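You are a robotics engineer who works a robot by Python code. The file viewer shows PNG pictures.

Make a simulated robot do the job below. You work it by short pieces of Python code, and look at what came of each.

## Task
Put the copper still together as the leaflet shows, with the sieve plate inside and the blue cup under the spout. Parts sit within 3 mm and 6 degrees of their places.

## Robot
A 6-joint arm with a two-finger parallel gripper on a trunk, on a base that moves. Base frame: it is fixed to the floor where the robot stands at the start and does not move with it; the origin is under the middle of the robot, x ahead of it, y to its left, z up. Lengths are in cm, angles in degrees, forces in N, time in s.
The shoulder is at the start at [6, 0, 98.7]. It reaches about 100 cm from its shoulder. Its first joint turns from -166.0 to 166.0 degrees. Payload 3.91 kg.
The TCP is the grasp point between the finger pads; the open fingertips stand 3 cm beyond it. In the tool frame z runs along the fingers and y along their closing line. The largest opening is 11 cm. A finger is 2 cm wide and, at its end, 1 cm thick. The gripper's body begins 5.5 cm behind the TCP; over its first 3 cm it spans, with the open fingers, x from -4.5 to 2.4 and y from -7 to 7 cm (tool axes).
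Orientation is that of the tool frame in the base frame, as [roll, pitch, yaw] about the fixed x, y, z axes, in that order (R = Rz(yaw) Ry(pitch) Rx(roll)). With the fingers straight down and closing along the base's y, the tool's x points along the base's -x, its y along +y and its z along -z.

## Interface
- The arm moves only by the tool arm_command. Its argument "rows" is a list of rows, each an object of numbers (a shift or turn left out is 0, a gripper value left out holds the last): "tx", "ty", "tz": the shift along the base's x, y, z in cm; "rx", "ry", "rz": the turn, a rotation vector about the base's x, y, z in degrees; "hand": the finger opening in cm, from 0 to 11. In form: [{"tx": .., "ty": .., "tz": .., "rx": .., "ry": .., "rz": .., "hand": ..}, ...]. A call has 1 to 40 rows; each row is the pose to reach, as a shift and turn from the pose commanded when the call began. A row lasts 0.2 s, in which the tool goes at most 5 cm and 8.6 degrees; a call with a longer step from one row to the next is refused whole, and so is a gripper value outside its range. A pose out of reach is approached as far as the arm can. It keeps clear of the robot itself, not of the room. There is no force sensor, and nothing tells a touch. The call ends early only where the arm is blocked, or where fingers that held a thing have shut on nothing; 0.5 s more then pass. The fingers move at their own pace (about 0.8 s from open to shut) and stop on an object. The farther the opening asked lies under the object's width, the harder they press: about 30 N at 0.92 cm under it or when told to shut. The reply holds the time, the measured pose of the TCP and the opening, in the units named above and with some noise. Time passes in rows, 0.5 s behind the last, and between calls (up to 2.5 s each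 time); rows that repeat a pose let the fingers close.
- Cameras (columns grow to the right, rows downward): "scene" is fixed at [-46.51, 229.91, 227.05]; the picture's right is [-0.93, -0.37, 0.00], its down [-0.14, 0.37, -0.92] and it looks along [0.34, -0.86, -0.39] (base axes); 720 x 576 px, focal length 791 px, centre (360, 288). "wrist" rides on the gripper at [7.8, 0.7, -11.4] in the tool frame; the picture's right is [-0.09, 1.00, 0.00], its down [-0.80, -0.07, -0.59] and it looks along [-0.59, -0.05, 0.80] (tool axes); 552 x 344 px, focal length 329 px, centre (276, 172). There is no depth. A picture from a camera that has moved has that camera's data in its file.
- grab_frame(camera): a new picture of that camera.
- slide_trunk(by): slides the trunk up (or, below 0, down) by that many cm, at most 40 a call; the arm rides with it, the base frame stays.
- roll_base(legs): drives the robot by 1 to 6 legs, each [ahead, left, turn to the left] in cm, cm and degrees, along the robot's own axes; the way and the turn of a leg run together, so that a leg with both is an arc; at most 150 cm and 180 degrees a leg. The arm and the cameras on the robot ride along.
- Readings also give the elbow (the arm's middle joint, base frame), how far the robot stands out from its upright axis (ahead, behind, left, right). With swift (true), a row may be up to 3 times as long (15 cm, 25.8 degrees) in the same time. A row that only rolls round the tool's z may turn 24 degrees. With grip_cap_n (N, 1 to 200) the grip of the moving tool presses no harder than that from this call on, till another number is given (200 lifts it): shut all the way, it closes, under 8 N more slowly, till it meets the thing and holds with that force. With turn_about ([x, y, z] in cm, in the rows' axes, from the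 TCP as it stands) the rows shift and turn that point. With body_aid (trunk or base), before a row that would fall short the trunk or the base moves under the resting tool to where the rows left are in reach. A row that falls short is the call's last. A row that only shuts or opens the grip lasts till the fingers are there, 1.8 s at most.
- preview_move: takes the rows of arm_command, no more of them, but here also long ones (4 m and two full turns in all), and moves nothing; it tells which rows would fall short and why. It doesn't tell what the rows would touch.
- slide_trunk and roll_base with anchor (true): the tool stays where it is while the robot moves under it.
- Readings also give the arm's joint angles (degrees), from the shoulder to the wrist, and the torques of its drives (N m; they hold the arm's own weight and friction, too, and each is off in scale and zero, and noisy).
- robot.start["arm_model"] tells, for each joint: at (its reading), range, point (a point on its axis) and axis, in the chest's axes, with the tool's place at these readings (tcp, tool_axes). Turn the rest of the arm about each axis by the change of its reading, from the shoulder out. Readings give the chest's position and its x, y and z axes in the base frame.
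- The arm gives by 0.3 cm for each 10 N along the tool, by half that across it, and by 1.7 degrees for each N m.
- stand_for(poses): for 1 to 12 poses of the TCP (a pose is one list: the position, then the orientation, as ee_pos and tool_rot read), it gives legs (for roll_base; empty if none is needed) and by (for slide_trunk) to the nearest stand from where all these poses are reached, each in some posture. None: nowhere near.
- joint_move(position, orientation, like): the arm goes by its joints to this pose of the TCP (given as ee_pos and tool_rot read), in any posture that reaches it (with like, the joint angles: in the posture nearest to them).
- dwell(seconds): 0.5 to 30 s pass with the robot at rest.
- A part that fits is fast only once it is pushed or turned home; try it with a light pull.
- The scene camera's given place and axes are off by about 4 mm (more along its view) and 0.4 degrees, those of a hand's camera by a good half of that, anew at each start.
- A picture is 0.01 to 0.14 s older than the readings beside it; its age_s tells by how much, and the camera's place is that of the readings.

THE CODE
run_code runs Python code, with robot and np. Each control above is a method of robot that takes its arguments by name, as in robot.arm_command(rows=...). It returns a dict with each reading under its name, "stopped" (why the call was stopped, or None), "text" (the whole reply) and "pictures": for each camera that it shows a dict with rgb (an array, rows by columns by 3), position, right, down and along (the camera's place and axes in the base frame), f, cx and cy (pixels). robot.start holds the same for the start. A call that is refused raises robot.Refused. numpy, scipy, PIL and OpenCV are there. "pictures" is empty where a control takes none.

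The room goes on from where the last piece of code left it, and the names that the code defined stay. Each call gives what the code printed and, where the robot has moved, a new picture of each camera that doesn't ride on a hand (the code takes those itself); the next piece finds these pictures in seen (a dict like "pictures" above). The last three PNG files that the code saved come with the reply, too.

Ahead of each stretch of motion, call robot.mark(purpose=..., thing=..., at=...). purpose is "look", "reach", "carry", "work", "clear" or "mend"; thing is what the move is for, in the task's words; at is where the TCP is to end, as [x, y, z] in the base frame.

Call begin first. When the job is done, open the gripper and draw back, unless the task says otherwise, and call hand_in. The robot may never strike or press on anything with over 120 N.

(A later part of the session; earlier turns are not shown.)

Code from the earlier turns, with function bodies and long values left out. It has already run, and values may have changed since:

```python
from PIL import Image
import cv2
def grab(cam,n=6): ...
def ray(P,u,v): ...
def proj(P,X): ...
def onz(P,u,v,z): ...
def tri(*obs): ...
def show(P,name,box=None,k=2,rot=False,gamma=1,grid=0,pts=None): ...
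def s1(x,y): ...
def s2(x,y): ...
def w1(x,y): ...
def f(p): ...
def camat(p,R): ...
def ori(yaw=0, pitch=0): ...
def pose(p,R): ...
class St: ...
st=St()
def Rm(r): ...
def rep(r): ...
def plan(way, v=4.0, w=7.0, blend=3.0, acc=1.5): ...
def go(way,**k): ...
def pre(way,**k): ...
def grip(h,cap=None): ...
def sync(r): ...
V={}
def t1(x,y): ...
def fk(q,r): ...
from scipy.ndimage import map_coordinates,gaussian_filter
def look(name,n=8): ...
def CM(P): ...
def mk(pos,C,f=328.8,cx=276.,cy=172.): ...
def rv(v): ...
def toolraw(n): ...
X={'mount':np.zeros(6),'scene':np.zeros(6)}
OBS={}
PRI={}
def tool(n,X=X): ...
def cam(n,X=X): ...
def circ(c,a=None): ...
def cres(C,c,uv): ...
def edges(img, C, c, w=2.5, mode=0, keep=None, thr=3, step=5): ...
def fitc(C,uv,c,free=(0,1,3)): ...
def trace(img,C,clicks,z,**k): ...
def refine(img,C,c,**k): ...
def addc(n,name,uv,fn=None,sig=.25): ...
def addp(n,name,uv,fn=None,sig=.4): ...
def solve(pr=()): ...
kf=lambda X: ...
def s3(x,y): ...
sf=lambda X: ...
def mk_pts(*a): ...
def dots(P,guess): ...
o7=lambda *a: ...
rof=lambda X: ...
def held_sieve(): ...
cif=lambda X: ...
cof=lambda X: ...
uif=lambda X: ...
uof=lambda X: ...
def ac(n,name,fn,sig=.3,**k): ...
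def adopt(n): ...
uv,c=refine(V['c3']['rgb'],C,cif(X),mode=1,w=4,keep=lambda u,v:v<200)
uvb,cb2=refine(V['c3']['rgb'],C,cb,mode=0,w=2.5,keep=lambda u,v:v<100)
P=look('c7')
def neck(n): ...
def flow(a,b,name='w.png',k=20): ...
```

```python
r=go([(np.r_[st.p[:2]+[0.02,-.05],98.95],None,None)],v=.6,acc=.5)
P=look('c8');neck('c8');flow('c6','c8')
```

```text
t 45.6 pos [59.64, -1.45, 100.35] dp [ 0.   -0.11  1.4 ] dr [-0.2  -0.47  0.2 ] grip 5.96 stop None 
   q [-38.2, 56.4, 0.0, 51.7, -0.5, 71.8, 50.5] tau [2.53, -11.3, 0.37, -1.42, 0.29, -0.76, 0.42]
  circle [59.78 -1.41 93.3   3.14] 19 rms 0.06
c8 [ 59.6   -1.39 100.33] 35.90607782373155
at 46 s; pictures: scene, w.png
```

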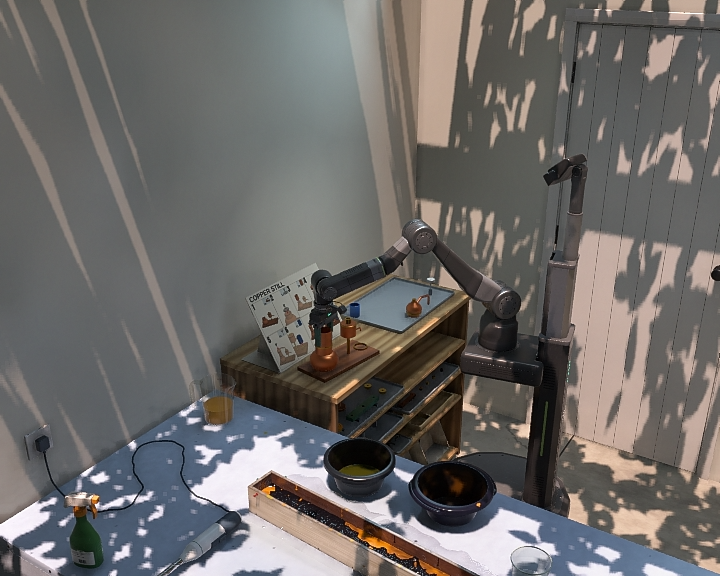

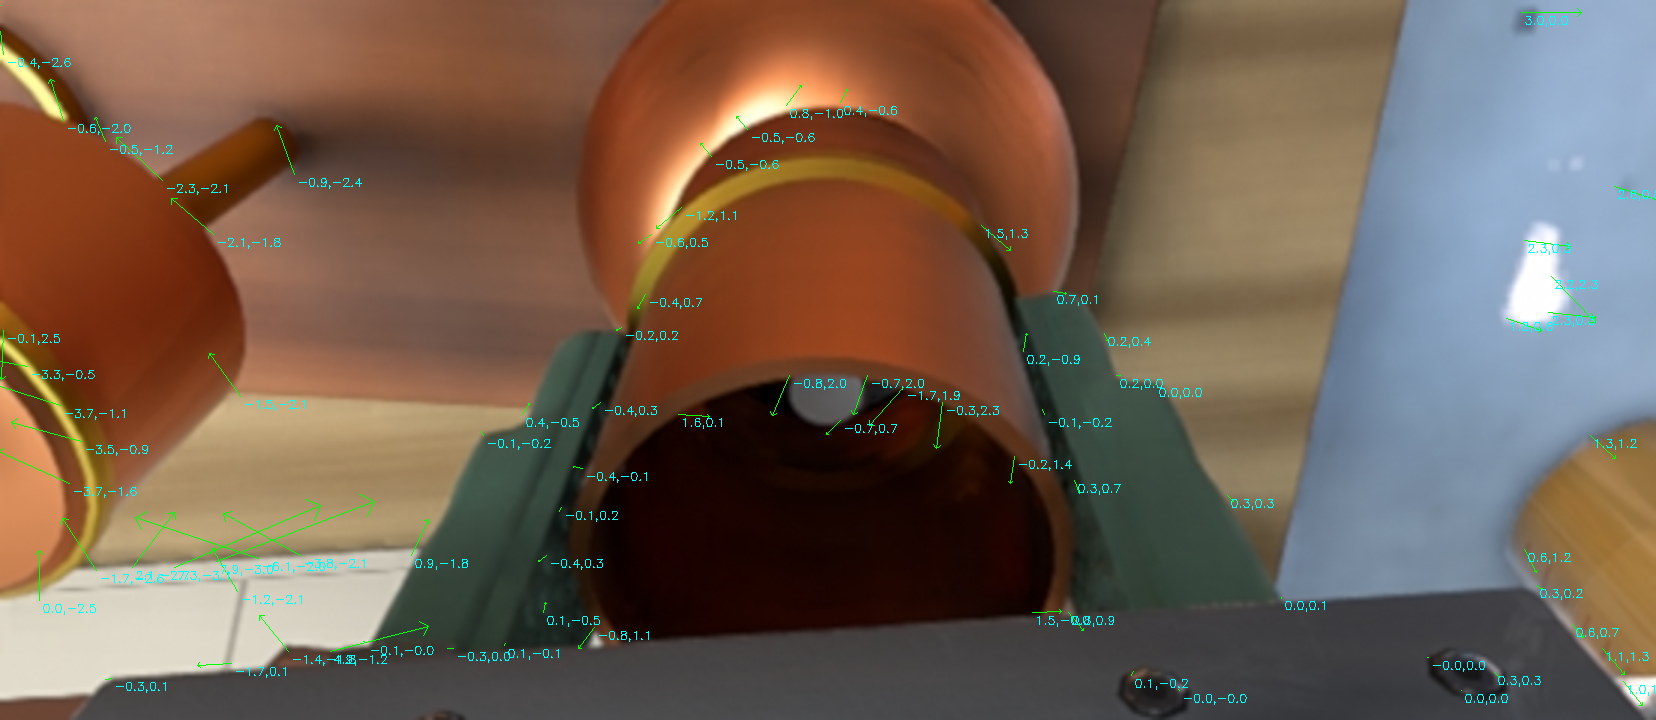

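```python
robot.mark(purpose='clear',thing='column',at=[56,-11,114])
r=robot.arm_command(rows=[{'tz':.8},{'tz':1.35},{'tz':1.35,'hand':9.5}]);st.p=st.p+[0,0,1.35];st.h=9.5;rep(r)
r=go([(st.p+[0,0,11],None,9.5),([55.5,-12,114],None,10.5)],v=4.3,acc=1.4,blend=4)
P=look('d1');C=cam('d1');show(P,'w2.png',(0,0,552,240),3,grid=20,pts=np.r_[proj(C,circ([*X['rim'][:2],102.52,2.74])),proj(C,circ(X['sock'][:4]))])
robot.mark(purpose='reach',thing='head of the still',at=[43.8,-57.8,90.8])
r=go([([42.5,-58,111],ori(-12),None)],v=4.6)
P=look('h1');C=cam('h1');show(P,'w.png',(0,0,552,240),3,grid=20,pts=proj(C,[X['htop'],X['dial']]))
S4=grab('scene',16);show(S4,'s.png',(295,265,450,385),9,grid=10)
```

```text
t 46.6 pos [59.7, -1.4, 100.43] dp [ 0.06 -0.06  0.13] dr [ 0.17 -0.14 -0.2 ] grip 9.53 stop None 
   q [-38.1, 55.9, 0.0, 52.2, 0.0, 71.6, 50.7] tau [-0.69, -29.55, 0.56, -8.11, -0.8, -0.24, 0.2]
t 48.7 pos [55.55, -12.04, 114.03] dp [ 0.05 -0.04  0.03] dr [ 0.31 -0.47 -0.1 ] grip 10.43 stop None 
   q [-32.2, 37.1, 0.0, 63.2, 0.1, 79.2, 44.8] tau [-0.79, -22.76, 0.63, -8.96, -1.02, -0.09, 0.2]
t 52.5 pos [42.67, -58.12, 110.99] dp [ 0.17 -0.12 -0.01] dr [-0.02 -0.1  -0.2 ] grip 10.43 stop None 
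   q [20.2, 22.7, 0.0, 90.6, 0.0, 66.6, -7.6] tau [-0.93, -16.82, 0.8, -7.53, -0.86, -0.27, 0.18]
at 53 s; pictures: scene, w2.png, w.png, s.png
```

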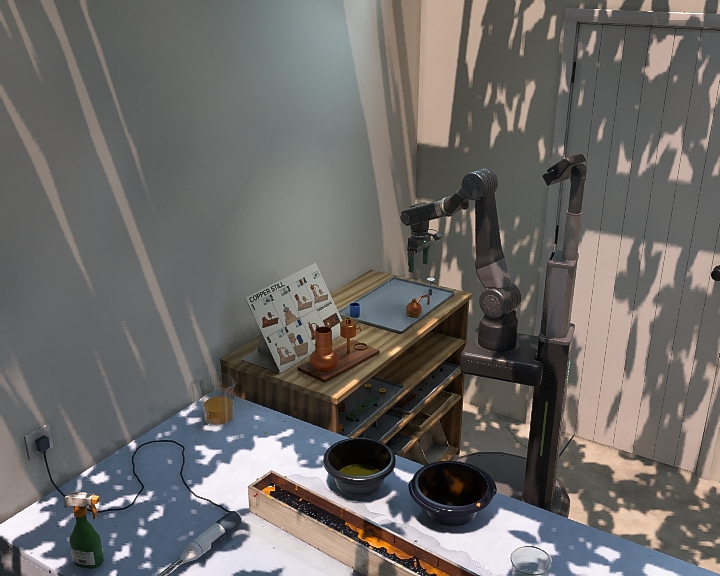

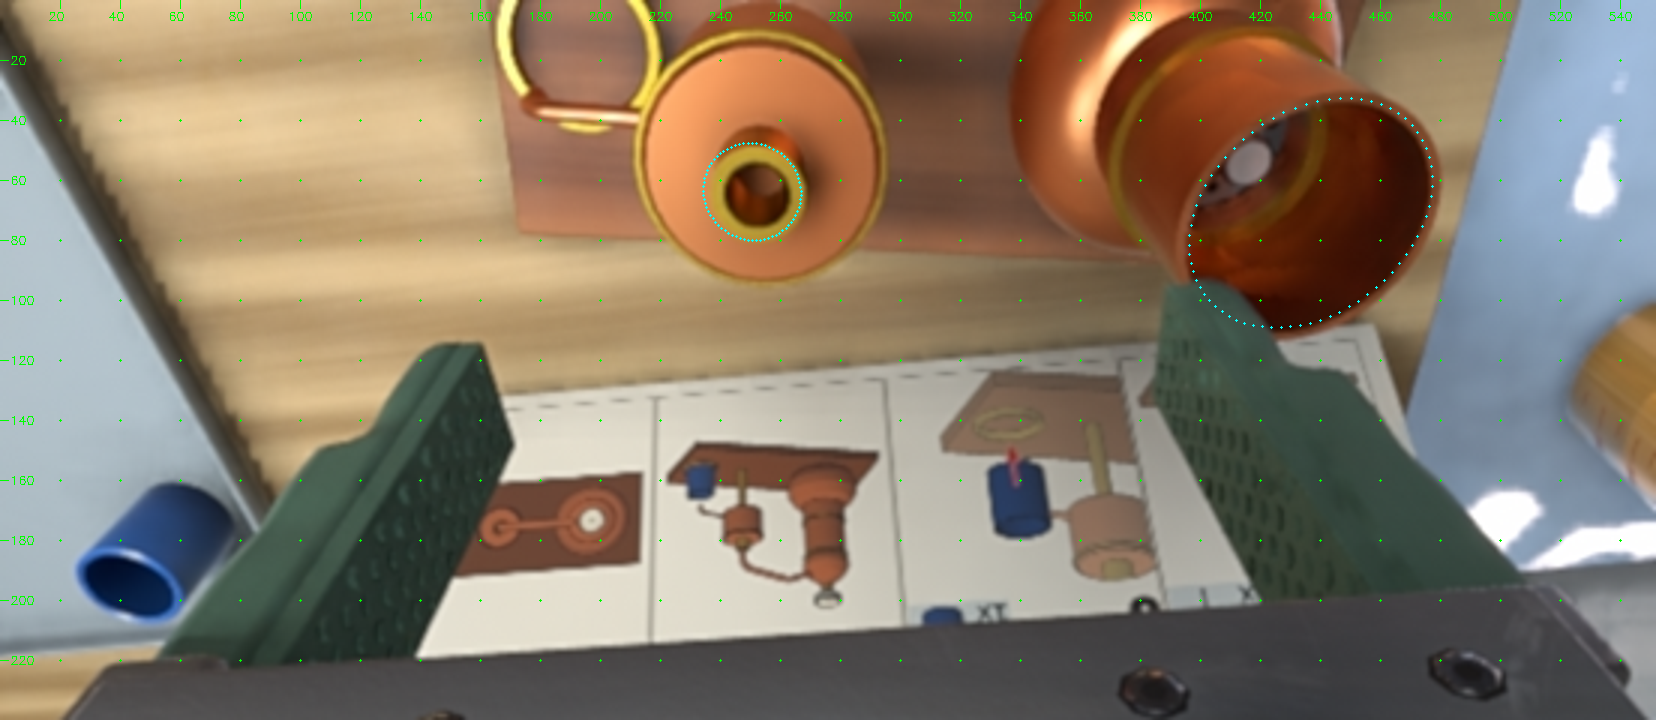

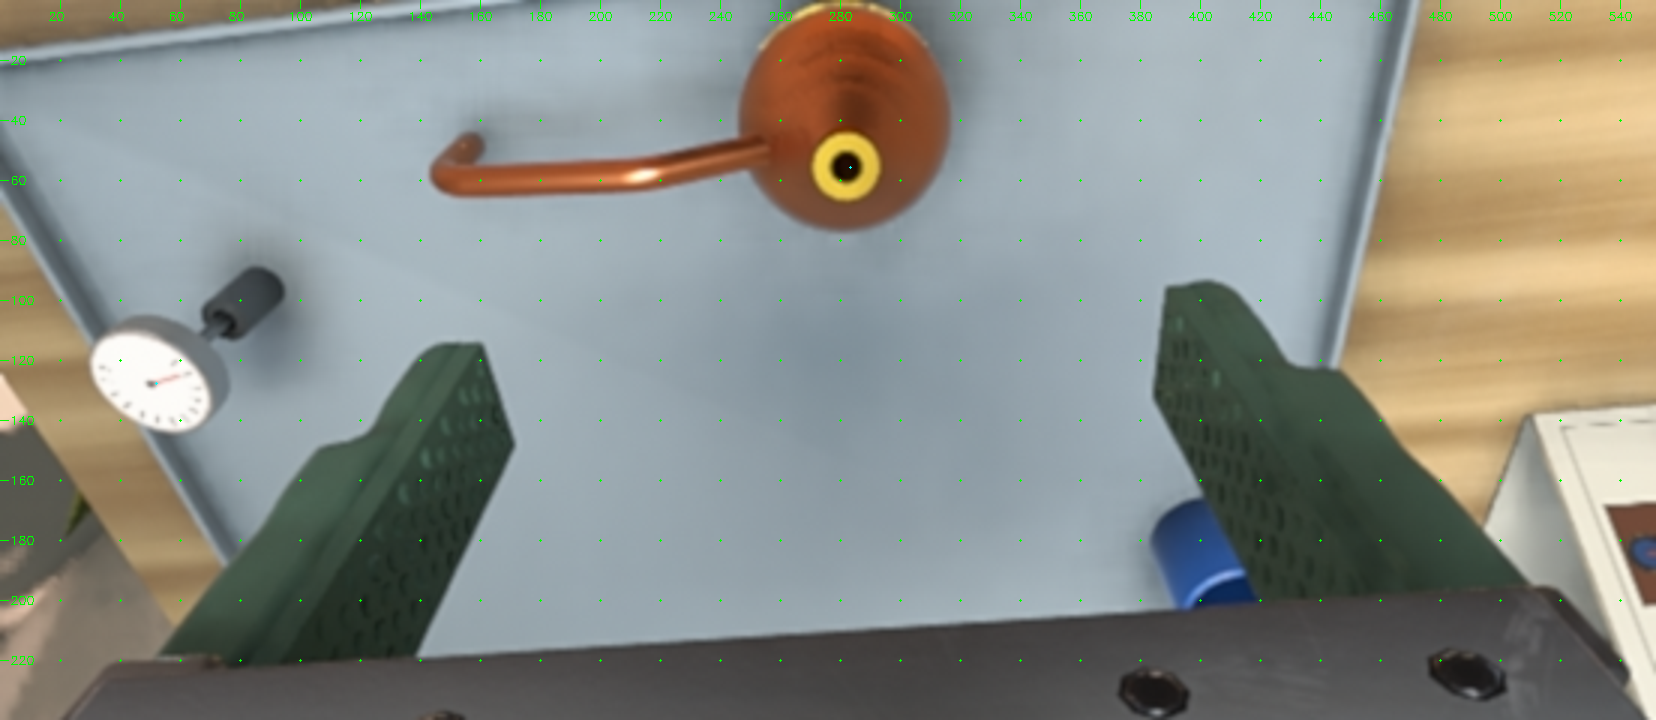

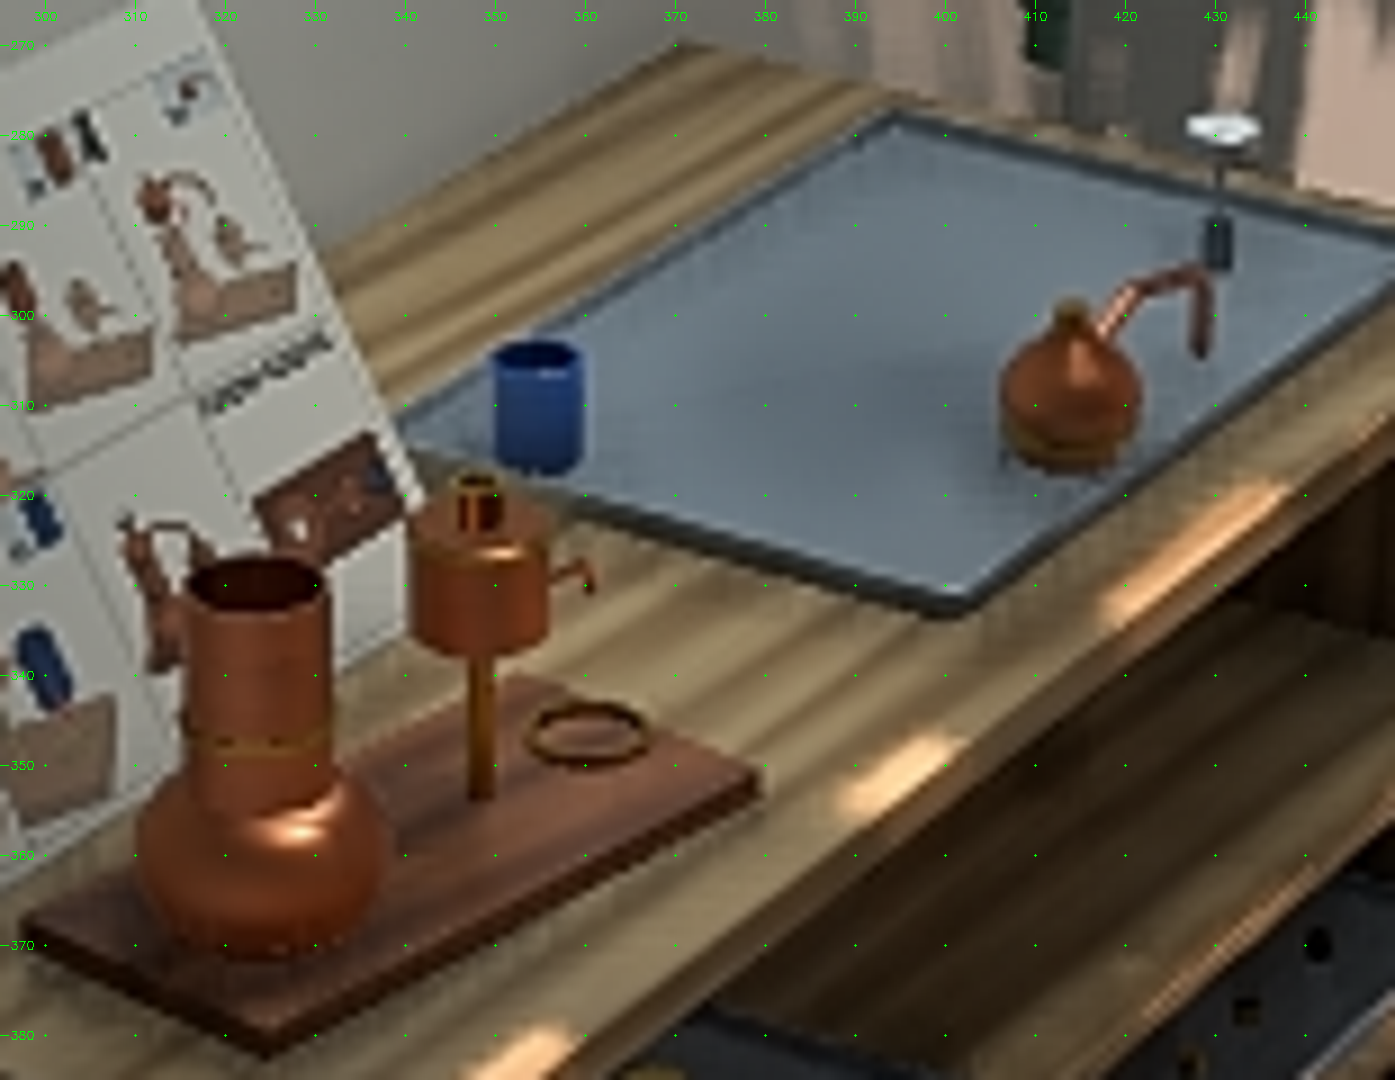

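```python
X['htop']=np.r_[X['htop'][:3],1.0,.45];hof=lambda X:X['htop'][:4];hif=lambda X:X['htop'][[0,1,2,4]]
for n in('h1','t1'): ac(n,'htop',hof,mode=-1,w=3);ac(n,'htopi',hif,mode=1,w=2.5)
addp('h1','dial',(151/3,383/3))
X['ct']=np.r_[X['rim'][:2],102.52];ctf=lambda X:np.r_[X['ct'],X['col'][3]];ctof=lambda X:np.r_[X['ct'],X['col'][4]]
PRI['ct']=lambda X:(X['ct']-X['rim'][:3]-[0,0,6.03])/[.1,.1,.12]
ac('d1','ct',ctf,mode=1,w=3,keep=lambda u,v:(u>428 or v<88) and not(398<u<430 and v<66))
ac('d1','sock',lambda X:X['sock'][:4],mode=0,w=2.5);ac('d1','socki',lambda X:X['sock'][[0,1,2,4]],mode=1,w=3)
ac('d1','ring',lambda X:X['ring'],mode=2,w=3,keep=lambda u,v:v<29,sig=.5);addp('d1','lbl',(1373/3,324/3),sig=.6)
addp('S','ct',(295+258/9,265+584/9))
X['pipe']=np.array([-100.6, 92.3, 5.2,93.8, 12,91.5, 13.0,90.3, 87.])
def pipe(X,top=None,psi=None):
    q=X['pipe'];a=np.radians(q[0] if psi is None else psi);d=np.array([np.cos(a),np.sin(a)])
    return np.array([np.r_[X['htop'][:2]+d*s,z] for s,z in((2.5,q[1]),(q[2],q[3]),(q[4],q[5]),(q[6],q[7]),(q[6],q[8]))])
def centre(img,a,b,n=10,w=10):
    a=np.array(a,float);b=np.array(b,float);t=(b-a)/np.linalg.norm(b-a);nn=np.array([t[1],-t[0]]);s=np.arange(-w,w+.01,.05);out=[];ws=[]
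    B=gaussian_filter(img[...,2],.5)
    for f in np.linspace(0,1,n):
        q=a+(b-a)*f+np.outer(s,nn);y=map_coordinates(B,[q[:,1]-.5,q[:,0]-.5],order=3,mode='nearest');lo=np.percentile(y,15)
        i=np.argmax(y<(y[:10].mean()+lo)/2);j=len(s)-1-np.argmax(y[::-1]<(y[-10:].mean()+lo)/2);out.append((q[i]+q[j])/2);ws.append(s[j]-s[i])
    print('  widths',np.round(ws,1));return np.array(out)
def lres(C,A,B,uv):
    a,b=proj(C,[A,B]);t=(b-a)/np.linalg.norm(b-a);e=uv-a;return e[:,0]*t[1]-e[:,1]*t[0]
def addl(n,i,uv,sig=.3):
    wt=1/(sig*np.sqrt(len(uv)/2));OBS[n,'pipe%d'%i]=lambda X,C:lres(C(n),*pipe(X)[i:i+2],uv)*wt
for n,i,a,b in [('h1',0,(728,159),(680,168)),('h1',1,(600,177),(490,181)),('t1',0,(828,89),(795,124)),('t1',1,(745,171),(685,221))]:
    addl(n,i,centre(V[n]['rgb'],np.array(a)/3,np.array(b)/3))
addl('S',0,np.array([s3(1012,470),s3(1042,430)]));addl('S',1,np.array([s3(1075,411),s3(1120,399)]));addl('S',3,centre(S4['rgb'],s3(1151,440),s3(1151,490),4,3.5),.2)
addp('h1','pend',(470/3,147/3),lambda X:pipe(X)[4],.6);addp('t1','pend',(657/3,222/3),lambda X:pipe(X)[4],.6);addp('S','pend',s3(1150,507),lambda X:pipe(X)[4],.6)
addp('h1','pD',(445/3,173/3),lambda X:pipe(X)[3],.8);addp('t1','pD',(649/3,248/3),lambda X:pipe(X)[3],.8);PRI['pC']=lambda X:(X['pipe'][4]-12)/.1
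solve(['htop','pipe','ct','rim','sock','ring','dial','v_h1','v_d1'])
d=X['sock'][:2]-X['ct'][:2];print(np.linalg.norm(d),np.degrees(np.arctan2(d[1],d[0])));d=X['ring'][:2]-X['rim'][:2];print(np.linalg.norm(d),np.degrees(np.arctan2(d[1],d[0])))
C=cam('h1');print('onion',fitc(C,np.array([(739,118),(770,198),(843,231),(920,195),(950,120),(930,50)])/3,[*X['htop'][:2],90,3.4],free=(2,3)))
show(V['h1'],'w.png',(130,0,330,90),8,grid=10,pts=proj(C,pipe(X)));show(S4,'s.png',(398,272,442,322),22,grid=5,pts=proj(cam('S'),np.r_[pipe(X),[[*X['htop'][:2],z] for z in range(86,96)]]),gamma=.7)
```

```text
circle [ 43.75 -57.87  94.15   0.93] 72 rms 0.07
  circle [ 43.75 -57.86  94.15   0.43] 72 rms 0.04
  circle [ 43.82 -57.79  94.15   0.94] 46 rms 0.05
  circle [ 43.82 -57.79  94.15   0.42] 72 rms 0.10
  circle [ 59.75  -1.38 102.52   2.76] 41 rms 0.15
  circle [ 55.27 -13.52 102.29   1.12] 66 rms 0.13
  circle [ 55.27 -13.53 102.29   0.77] 72 rms 0.11
  circle [ 52.98 -19.88  88.37   2.52] 21 rms 0.14
  widths [10.7 10.7 10.9 10.8 10.8 10.8 10.7 10.9 10.8 10.8]
  widths [11.  11.1 10.7 10.6 10.6 10.7 10.7 10.6 10.4 10.3]
  widths [9.8 9.7 9.7 9.5 9.4 9.4 9.5 9.6 9.6 9.5]
  widths [9.6 9.6 9.4 9.4 9.3 9.3 9.1 9.1 9.  8.9]
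  widths [2.5 2.5 2.5 2.5]
cost 57.8 2081 big: {('s2', 'sv2c'): 2.2}
mount [ 0.07  0.07  0.32 -0.04 -0.02  0.05] +- [0.03 0.13 0.14 0.1  0.09 0.07]
htop [ 43.82 -57.81  94.19   0.93   0.42] +- [0.11 0.05 0.25 0.01 0.01]
pipe [-100.88   91.56    5.95   92.79   12.     91.39   12.91   90.01   87.2 ] +- [0.28 0.32 0.39 0.25 0.1  0.27 0.11 0.33 0.33]
ct [ 59.66  -1.43 102.6 ] +- [0.12 0.06 0.19]
rim [59.64 -1.33 96.54  2.78] +- [0.11 0.04 0.18 0.01]
sock [ 55.18 -13.55 102.45   1.12   0.76] +- [0.11 0.07 0.2  0.01 0.01]
ring [ 52.88 -19.9   88.44   2.53] +- [0.12 0.1  0.23 0.02]
dial [ 43.74 -81.11  94.13] +- [0.13 0.28 0.35]
v_h1 [ 0.05  0.04 -0.02  0.04 -0.02 -0.  ] +- [0.05 0.04 0.06 0.08 0.08 0.07]
v_d1 [-0.07 -0.03  0.03 -0.02  0.04  0.  ] +- [0.04 0.05 0.06 0.07 0.08 0.07]
12.921815439779147 -110.28983772529125
19.76229661155686 -110.00874477971614
onion (array([ 43.82, -57.81,  90.03,   3.32]), array([ 0.31,  0.09, -0.62,  0.09,  0.17, -0.46]))
at 53 s; pictures: w.png, s.png
```

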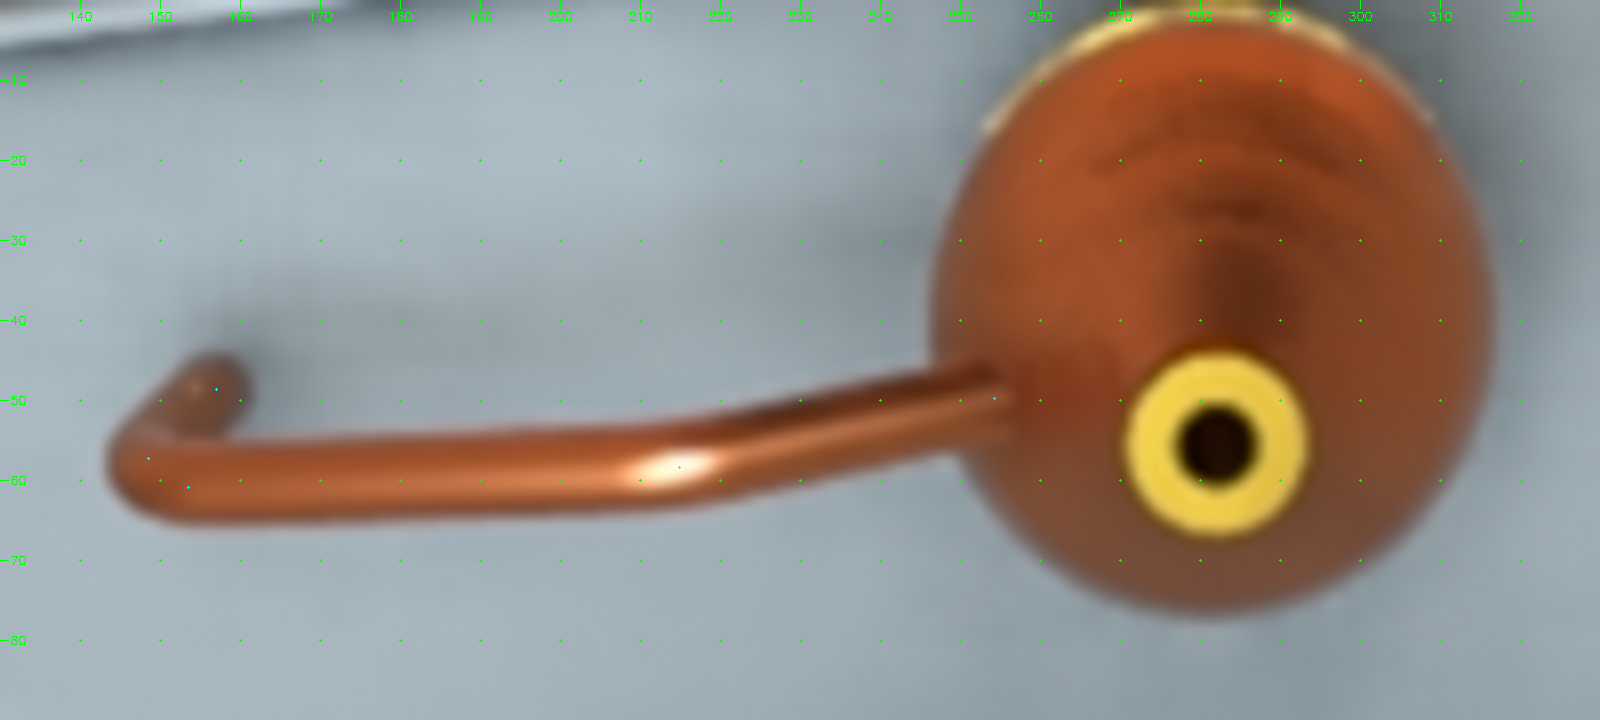

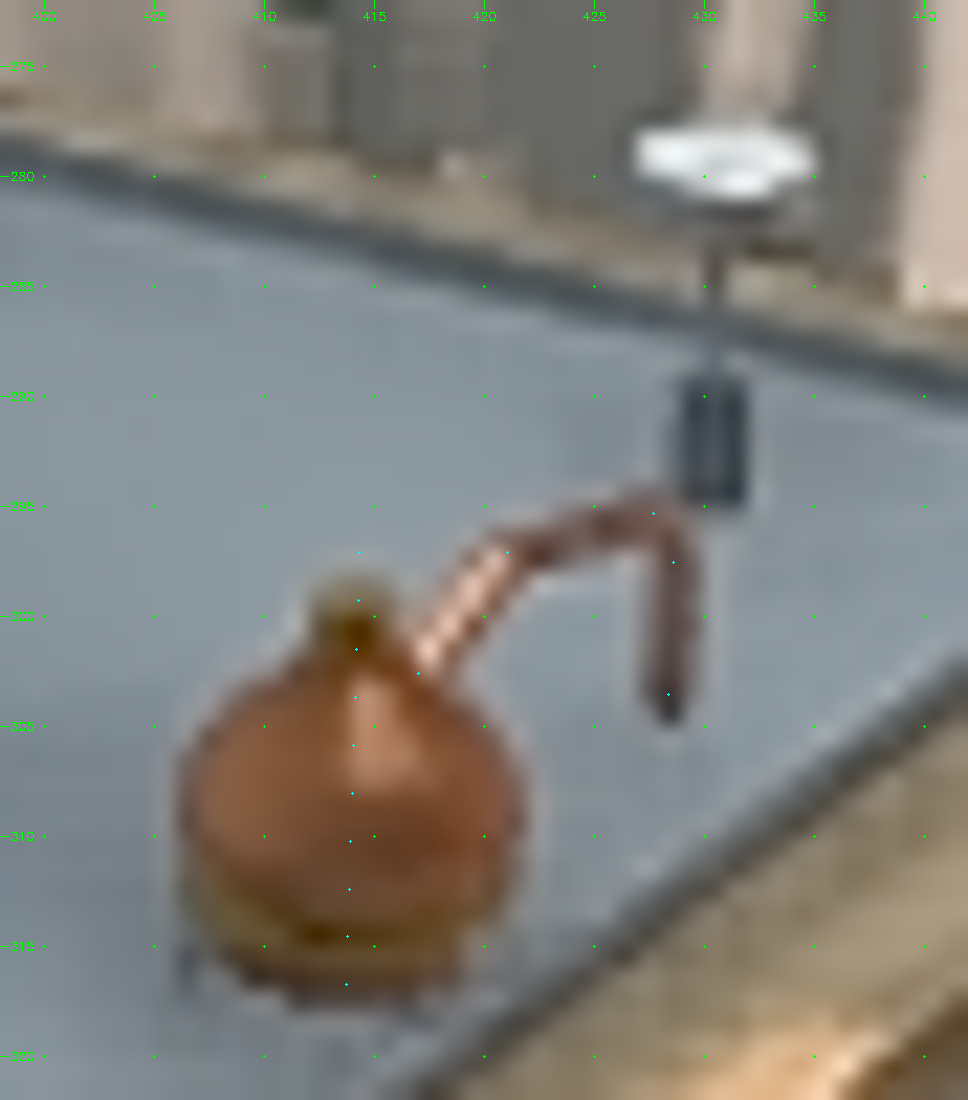

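```python
g=np.r_[X['htop'][:2],98.5]
r=go([(g+[0,0,2.5],ori(79.2),9.5),(g,None,9.5)],v=4,w=8,blend=2)
P=look('h2');C=cam('h2');show(P,'w.png',(0,0,552,240),3,grid=20,pts=np.r_[proj(C,circ(hof(X))),proj(C,pipe(X)),proj(C,circ(X['ring']))])
```

```text
t 55.9 pos [43.84, -57.83, 98.56] dp [ 0.02 -0.02  0.06] dr [ 0.41  0.02 -0.1 ] grip 9.53 stop None 
   q [19.5, 35.1, 0.0, 96.6, 0.3, 48.3, -98.5] tau [0.2, -19.57, 0.63, -5.14, -0.57, -0.22, 0.11]
at 56 s; pictures: scene, w.png
```

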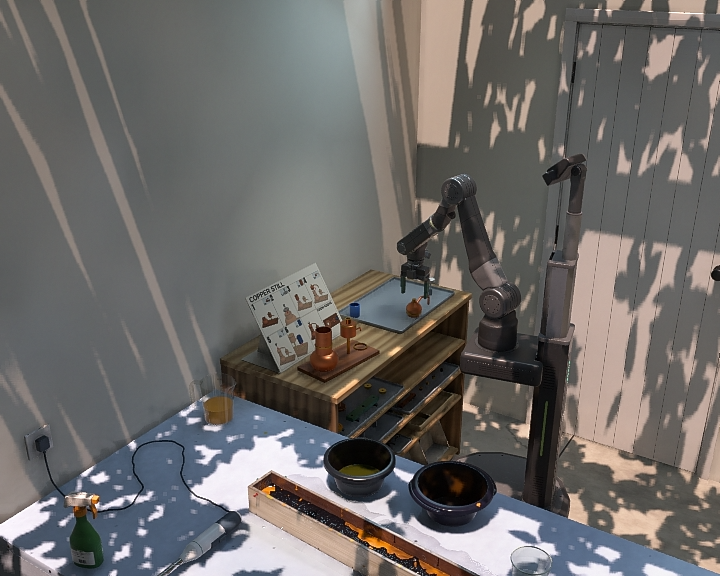

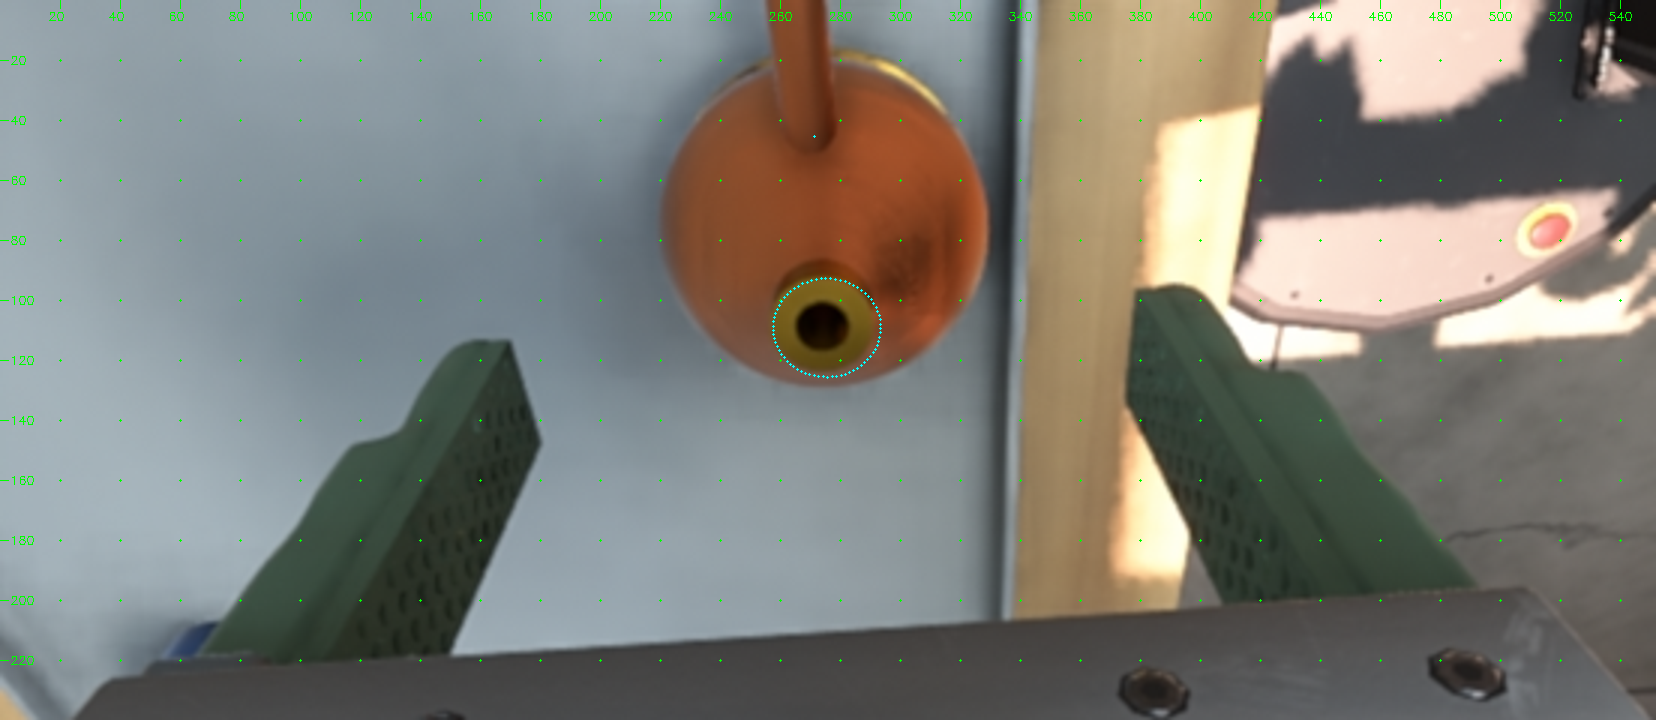

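```python
ac('h2','htopi',hif,mode=1,w=3);addl('h2',0,centre(P['rgb'],(265.6,2.5),(266.8,14),6,14))
solve(['htop','pipe','tip'])
adopt('h2');g=np.r_[X['htop'][:2],90.7]
r=go([(g,None,None)],v=3,acc=1.1)
P=look('h3');C=cam('h3');show(P,'w.png',(150,0,410,220),5,grid=10,pts=np.r_[proj(C,circ(hof(X))),proj(C,pipe(X))])
uvh,c=refine(P['rgb'],C,hif(X),mode=1,w=5)
if len(uvh)>40 and np.linalg.norm(c[:2]-X['htop'][:2])<.3:
    addc('h3','htopi',uvh,hif,sig=.35);r=grip(0,35)
    P=look('h4');show(P,'w2.png',(150,0,410,220),5,grid=10,pts=uvh)
```

```text
circle [ 43.87 -57.86  94.19   0.46] 72 rms 0.08
  widths [19.3 19.3 19.1 18.9 18.7 18.5]
cost 64.8 2165 big: {('s2', 'sv2c'): 2.2}
mount [ 0.07  0.12  0.36 -0.02 -0.02  0.04] +- [0.03 0.11 0.13 0.1  0.09 0.07]
htop [ 43.86 -57.83  94.24   0.93   0.44] +- [0.05 0.04 0.22 0.01 0.01]
pipe [-100.99   91.64    5.96   92.87   12.     91.5    12.87   90.15   87.34] +- [0.19 0.3  0.39 0.24 0.1  0.26 0.1  0.31 0.31]
tip [0.03 0.94 2.73 0.04] +- [0.08 0.02 0.17 0.03]
offset [ 0.03 -0.01  0.02]
t 57.2 pos [44.22, -58.07, 90.82] dp [ 0.36 -0.24  0.12] dr [ 0.14  0.18 -0.1 ] grip 9.49 stop None 
   q [19.5, 44.4, 0.0, 98.1, 0.3, 37.7, -98.5] tau [-0.08, -18.23, 0.45, -3.06, -0.37, -0.16, 0.21]
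Traceback (most recent call last):
  File "code13", line 58, in refine
    uv=edges(img,C,c,**k);c,e=fitc(C,uv,c);k['w']=min(k.get('w',2.5),1.5)
                              ~~~~^^^^^^^^
  File "code13", line 52, in fitc
    o=least_squares(f,c[free],loss='soft_l1',f_scale=.3);c[free]=o.x;return c,o.fun
  File "code13", line 51, in f
    def f(x): cc=c.copy();cc[free]=x;return cres(C,cc,uv)
                                            ~~~~^^^^^^^^^
  File "code13", line 30, in cres
    d=C['along']+np.outer((uv[:,0]-C['cx'])/C['f'],C['right'])+np.outer((uv[:,1]-C['cy'])/C['f'],C['down'])
                           ~~^^^^^
IndexError: too many indices for array: array is 1-dimensional, but 2 were indexed
at 57 s; pictures: scene, w.png
```

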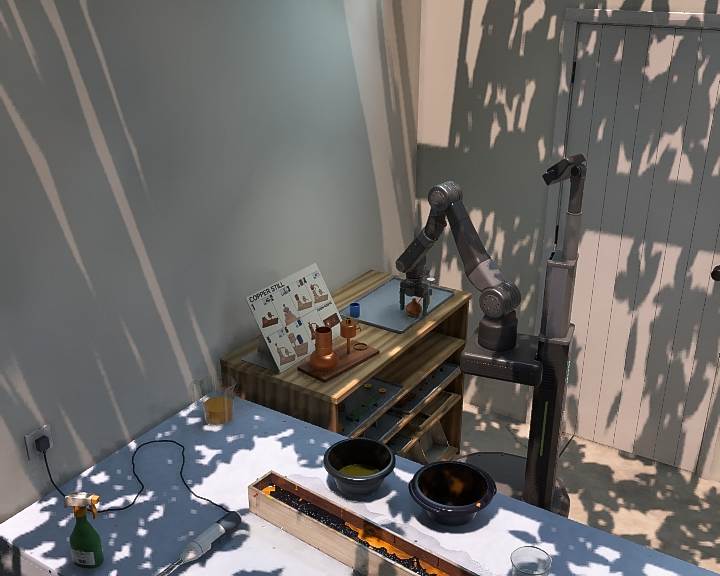

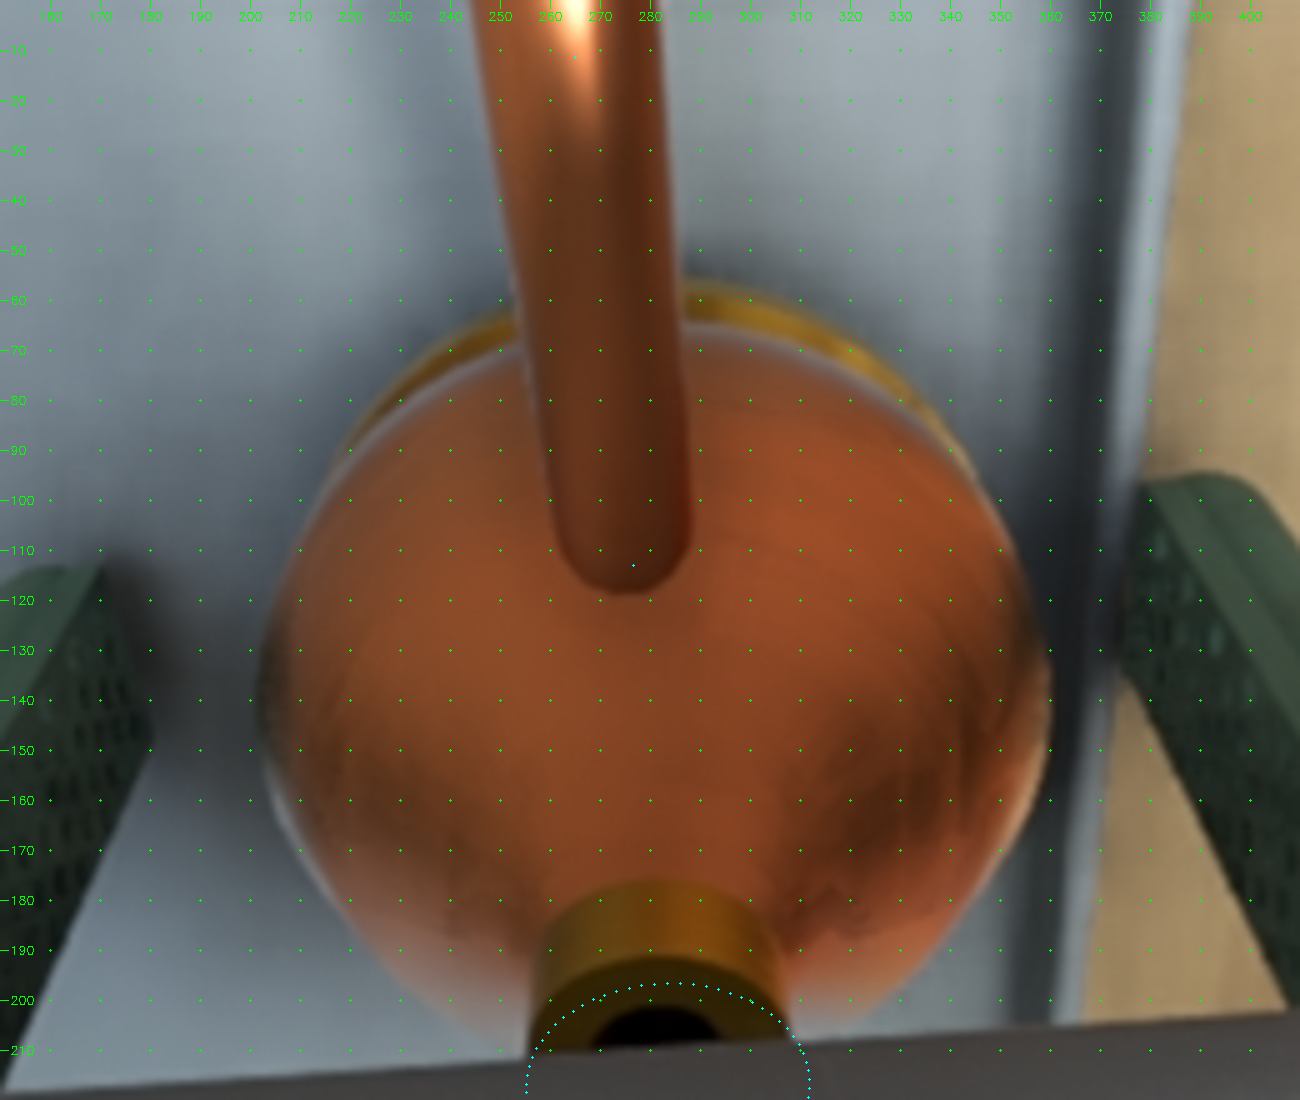

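```python
o5=lambda *a:np.array([150,0])+np.array(a)/5
def htop_in(n,C,du=0,dv=0):
    k=lambda u,v:v<209.5-(u-260)*.055-1.2
    u1,c1=trace(V[n]['rgb'],C,o5((545,1020),(590,972),(655,956),(730,975),(775,1020))+[du,dv],X['htop'][2],mode=1,w=3,keep=lambda u,v:v<201+dv,thr=1.5)
    u2,c2=trace(V[n]['rgb'],C,o5((596,1040),(620,1015),(657,1006),(695,1015),(718,1036))+[du,dv],X['htop'][2],mode=1,w=3,keep=k,thr=1.5)
    return u1,u2
u1,u2=htop_in('h3',C);addc('h3','htop',u1,hof,sig=.6);addc('h3','htopi',u2,hif,sig=.6)
cl3=centre(P['rgb'],(264.5,14),(268.5,48),8,23);addl('h3',0,cl3)
solve(['htop','pipe','v_h3'])
p,R=tool('h3');e=X['htop'][:2]-p[:2];print(e)
r=robot.arm_command(rows=[{'tx':float(e[0]),'ty':float(e[1]),'hand':8.5},{'tx':float(e[0]),'ty':float(e[1]),'hand':7.6}]);st.p=st.p+np.r_[e,0];st.h=7.6;rep(r)
P=look('h3b');C=cam('h3b');show(P,'w.png',(150,0,410,220),5,grid=10,pts=np.r_[proj(C,circ(hof(X))),proj(C,pipe(X))])
p,R=tool('h3b');e=R.T@(X['htop'][:3]-p);print(e)
if abs(e[1])<.2:
    r=grip(0,35);P=look('h4');show(P,'w2.png',(150,0,410,220),5,grid=10,pts=np.r_[proj(C,circ(hof(X))),proj(C,pipe(X))])
```

```text
circle [ 43.84 -58.12  94.24   0.87] 23 rms 0.07
  circle [ 43.84 -58.15  94.24   0.43] 26 rms 0.10
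  widths [35.9 35.3 34.8 34.2 33.6 33.1 32.7 31.9]
cost 76.2 2228 big: {('s2', 'sv2c'): 2.2}
mount [ 0.07  0.05  0.34 -0.04 -0.03  0.05] +- [0.03 0.1  0.13 0.1  0.09 0.07]
htop [ 43.88 -57.82  93.93   0.92   0.45] +- [0.04 0.04 0.2  0.01 0.  ]
pipe [-101.19   91.35    6.04   92.64   12.     91.34   12.9    89.99   87.17] +- [0.16 0.28 0.39 0.23 0.1  0.24 0.09 0.3  0.29]
v_h3 [-0.03  0.01  0.09  0.01 -0.01  0.02] +- [0.04 0.06 0.08 0.08 0.08 0.07]
[-0.2   0.21]
t 57.9 pos [43.79, -57.75, 90.84] dp [ 0.12 -0.13  0.14] dr [0.09 0.49 0.1 ] grip 7.63 stop None 
   q [19.3, 44.2, 0.0, 98.5, 0.1, 37.7, -98.1] tau [-0.55, -20.42, 0.51, -4.07, -0.21, -0.47, 0.11]
[ 0.07 -0.02 -3.11]
t 59.1 pos [43.96, -57.66, 90.65] dp [ 0.29 -0.04 -0.05] dr [0.19 0.47 0.2 ] grip 6.65 stop None 
   q [19.2, 44.2, 0.0, 98.5, 0.0, 37.8, -98.2] tau [-0.43, -19.54, 0.49, -3.71, -0.17, -0.3, 0.12]
at 59 s; pictures: scene, w.png, w2.png
```

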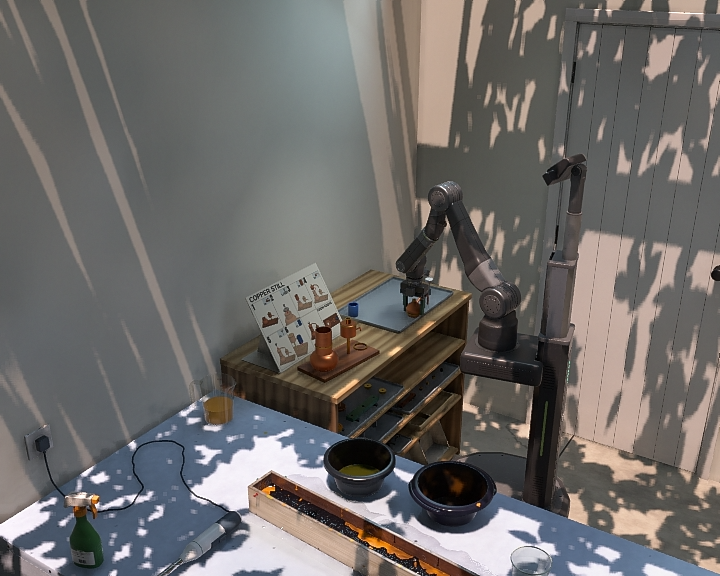

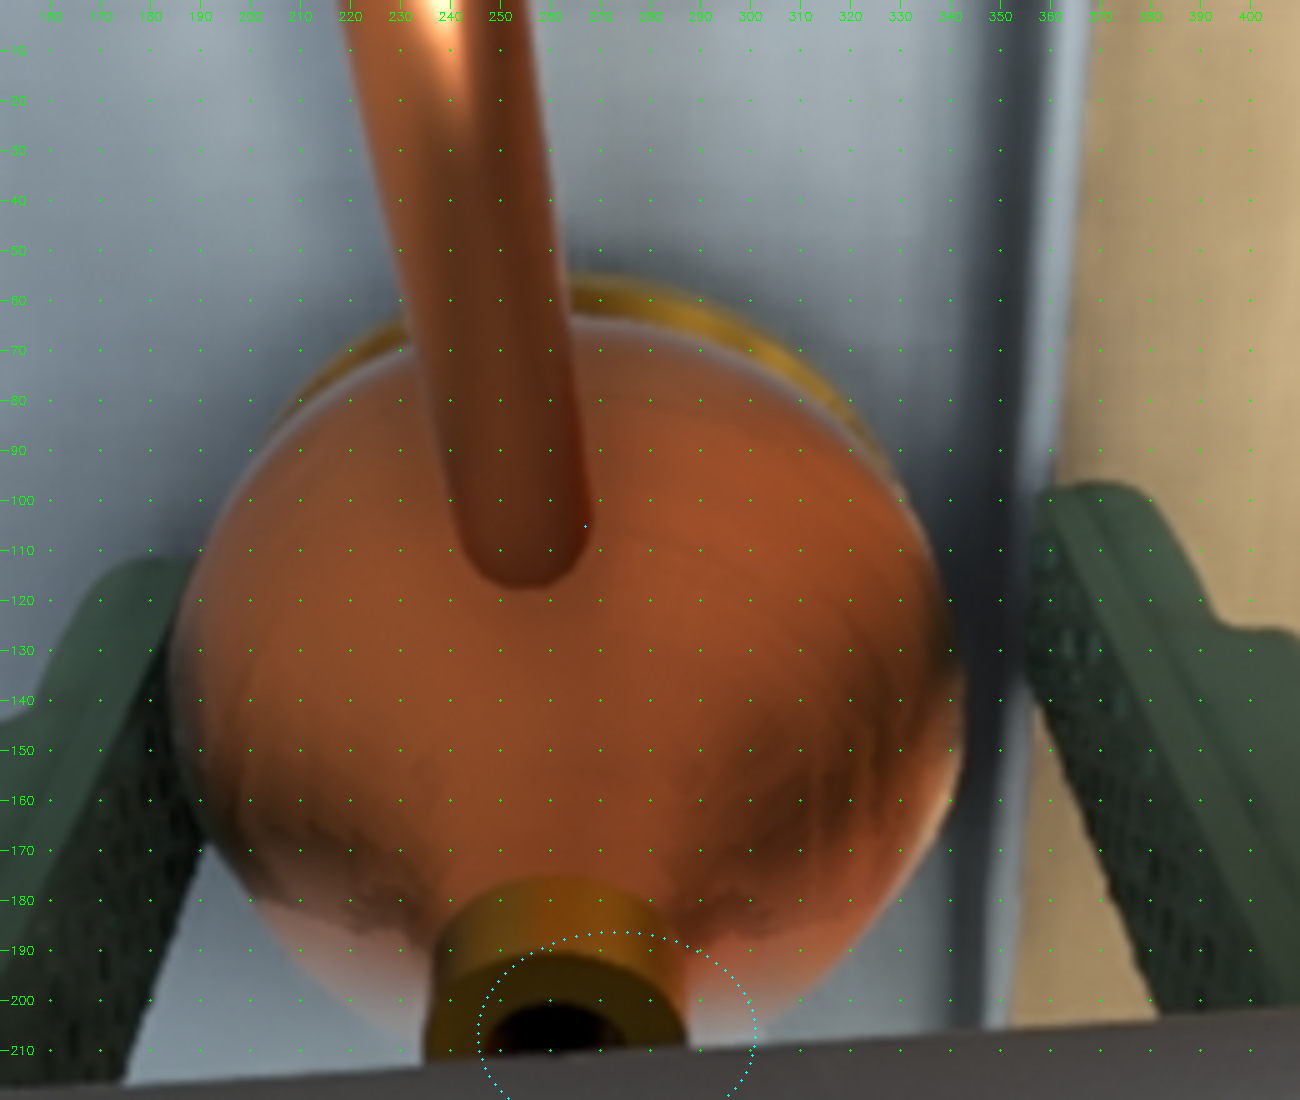

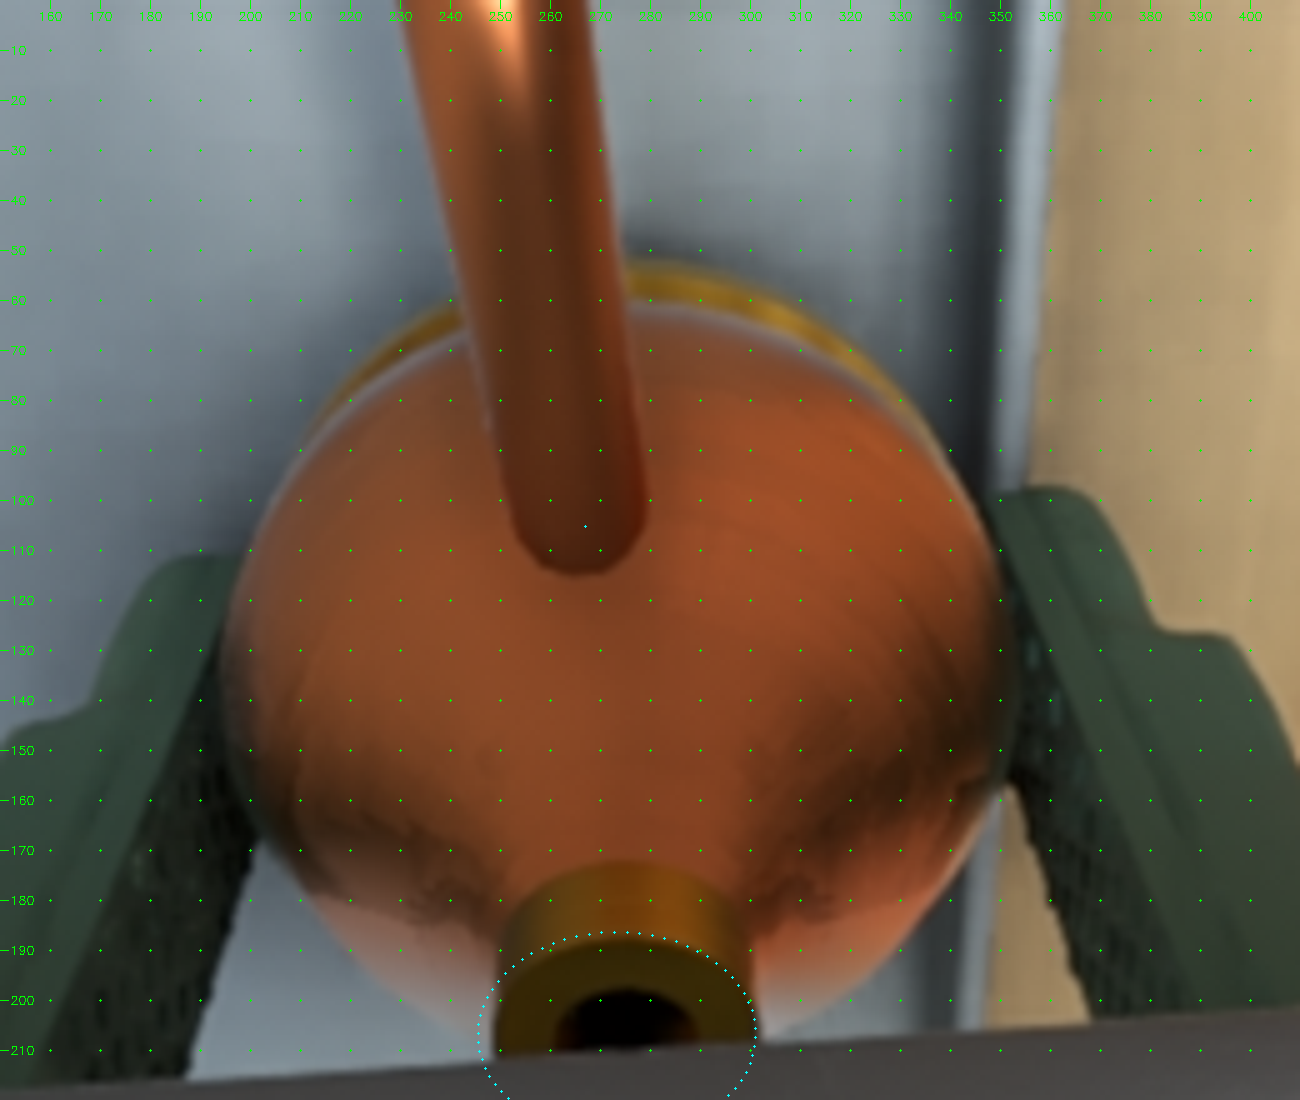

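```python
S5=grab('scene',16);show(S5,'s.png',(335,260,465,345),10,grid=10,gamma=.8);show(S4,'s2.png',(335,260,465,345),10,grid=10,gamma=.8)
def head_obs(n,du,dv,a,b):
    img=V[n]['rgb'];C=cam('h3');u1,u2=htop_in(n,C,du,dv);cl=centre(img,a,b,8,23);return u1,u2,cl
o4=head_obs('h4',-6,-3.5,(251.8,14),(257.2,46))
show(V['h4'],'w.png',(0,0,552,240),3,grid=20,pts=np.concatenate(o4))
```

```text
circle [ 44.05 -58.01  93.93   0.92] 21 rms 0.06
  circle [ 44.05 -58.01  93.93   0.49] 33 rms 0.09
  widths [35.7 35.1 34.6 33.9 33.4 32.9 32.5 31.6]
at 59 s; pictures: s.png, s2.png, w.png
```

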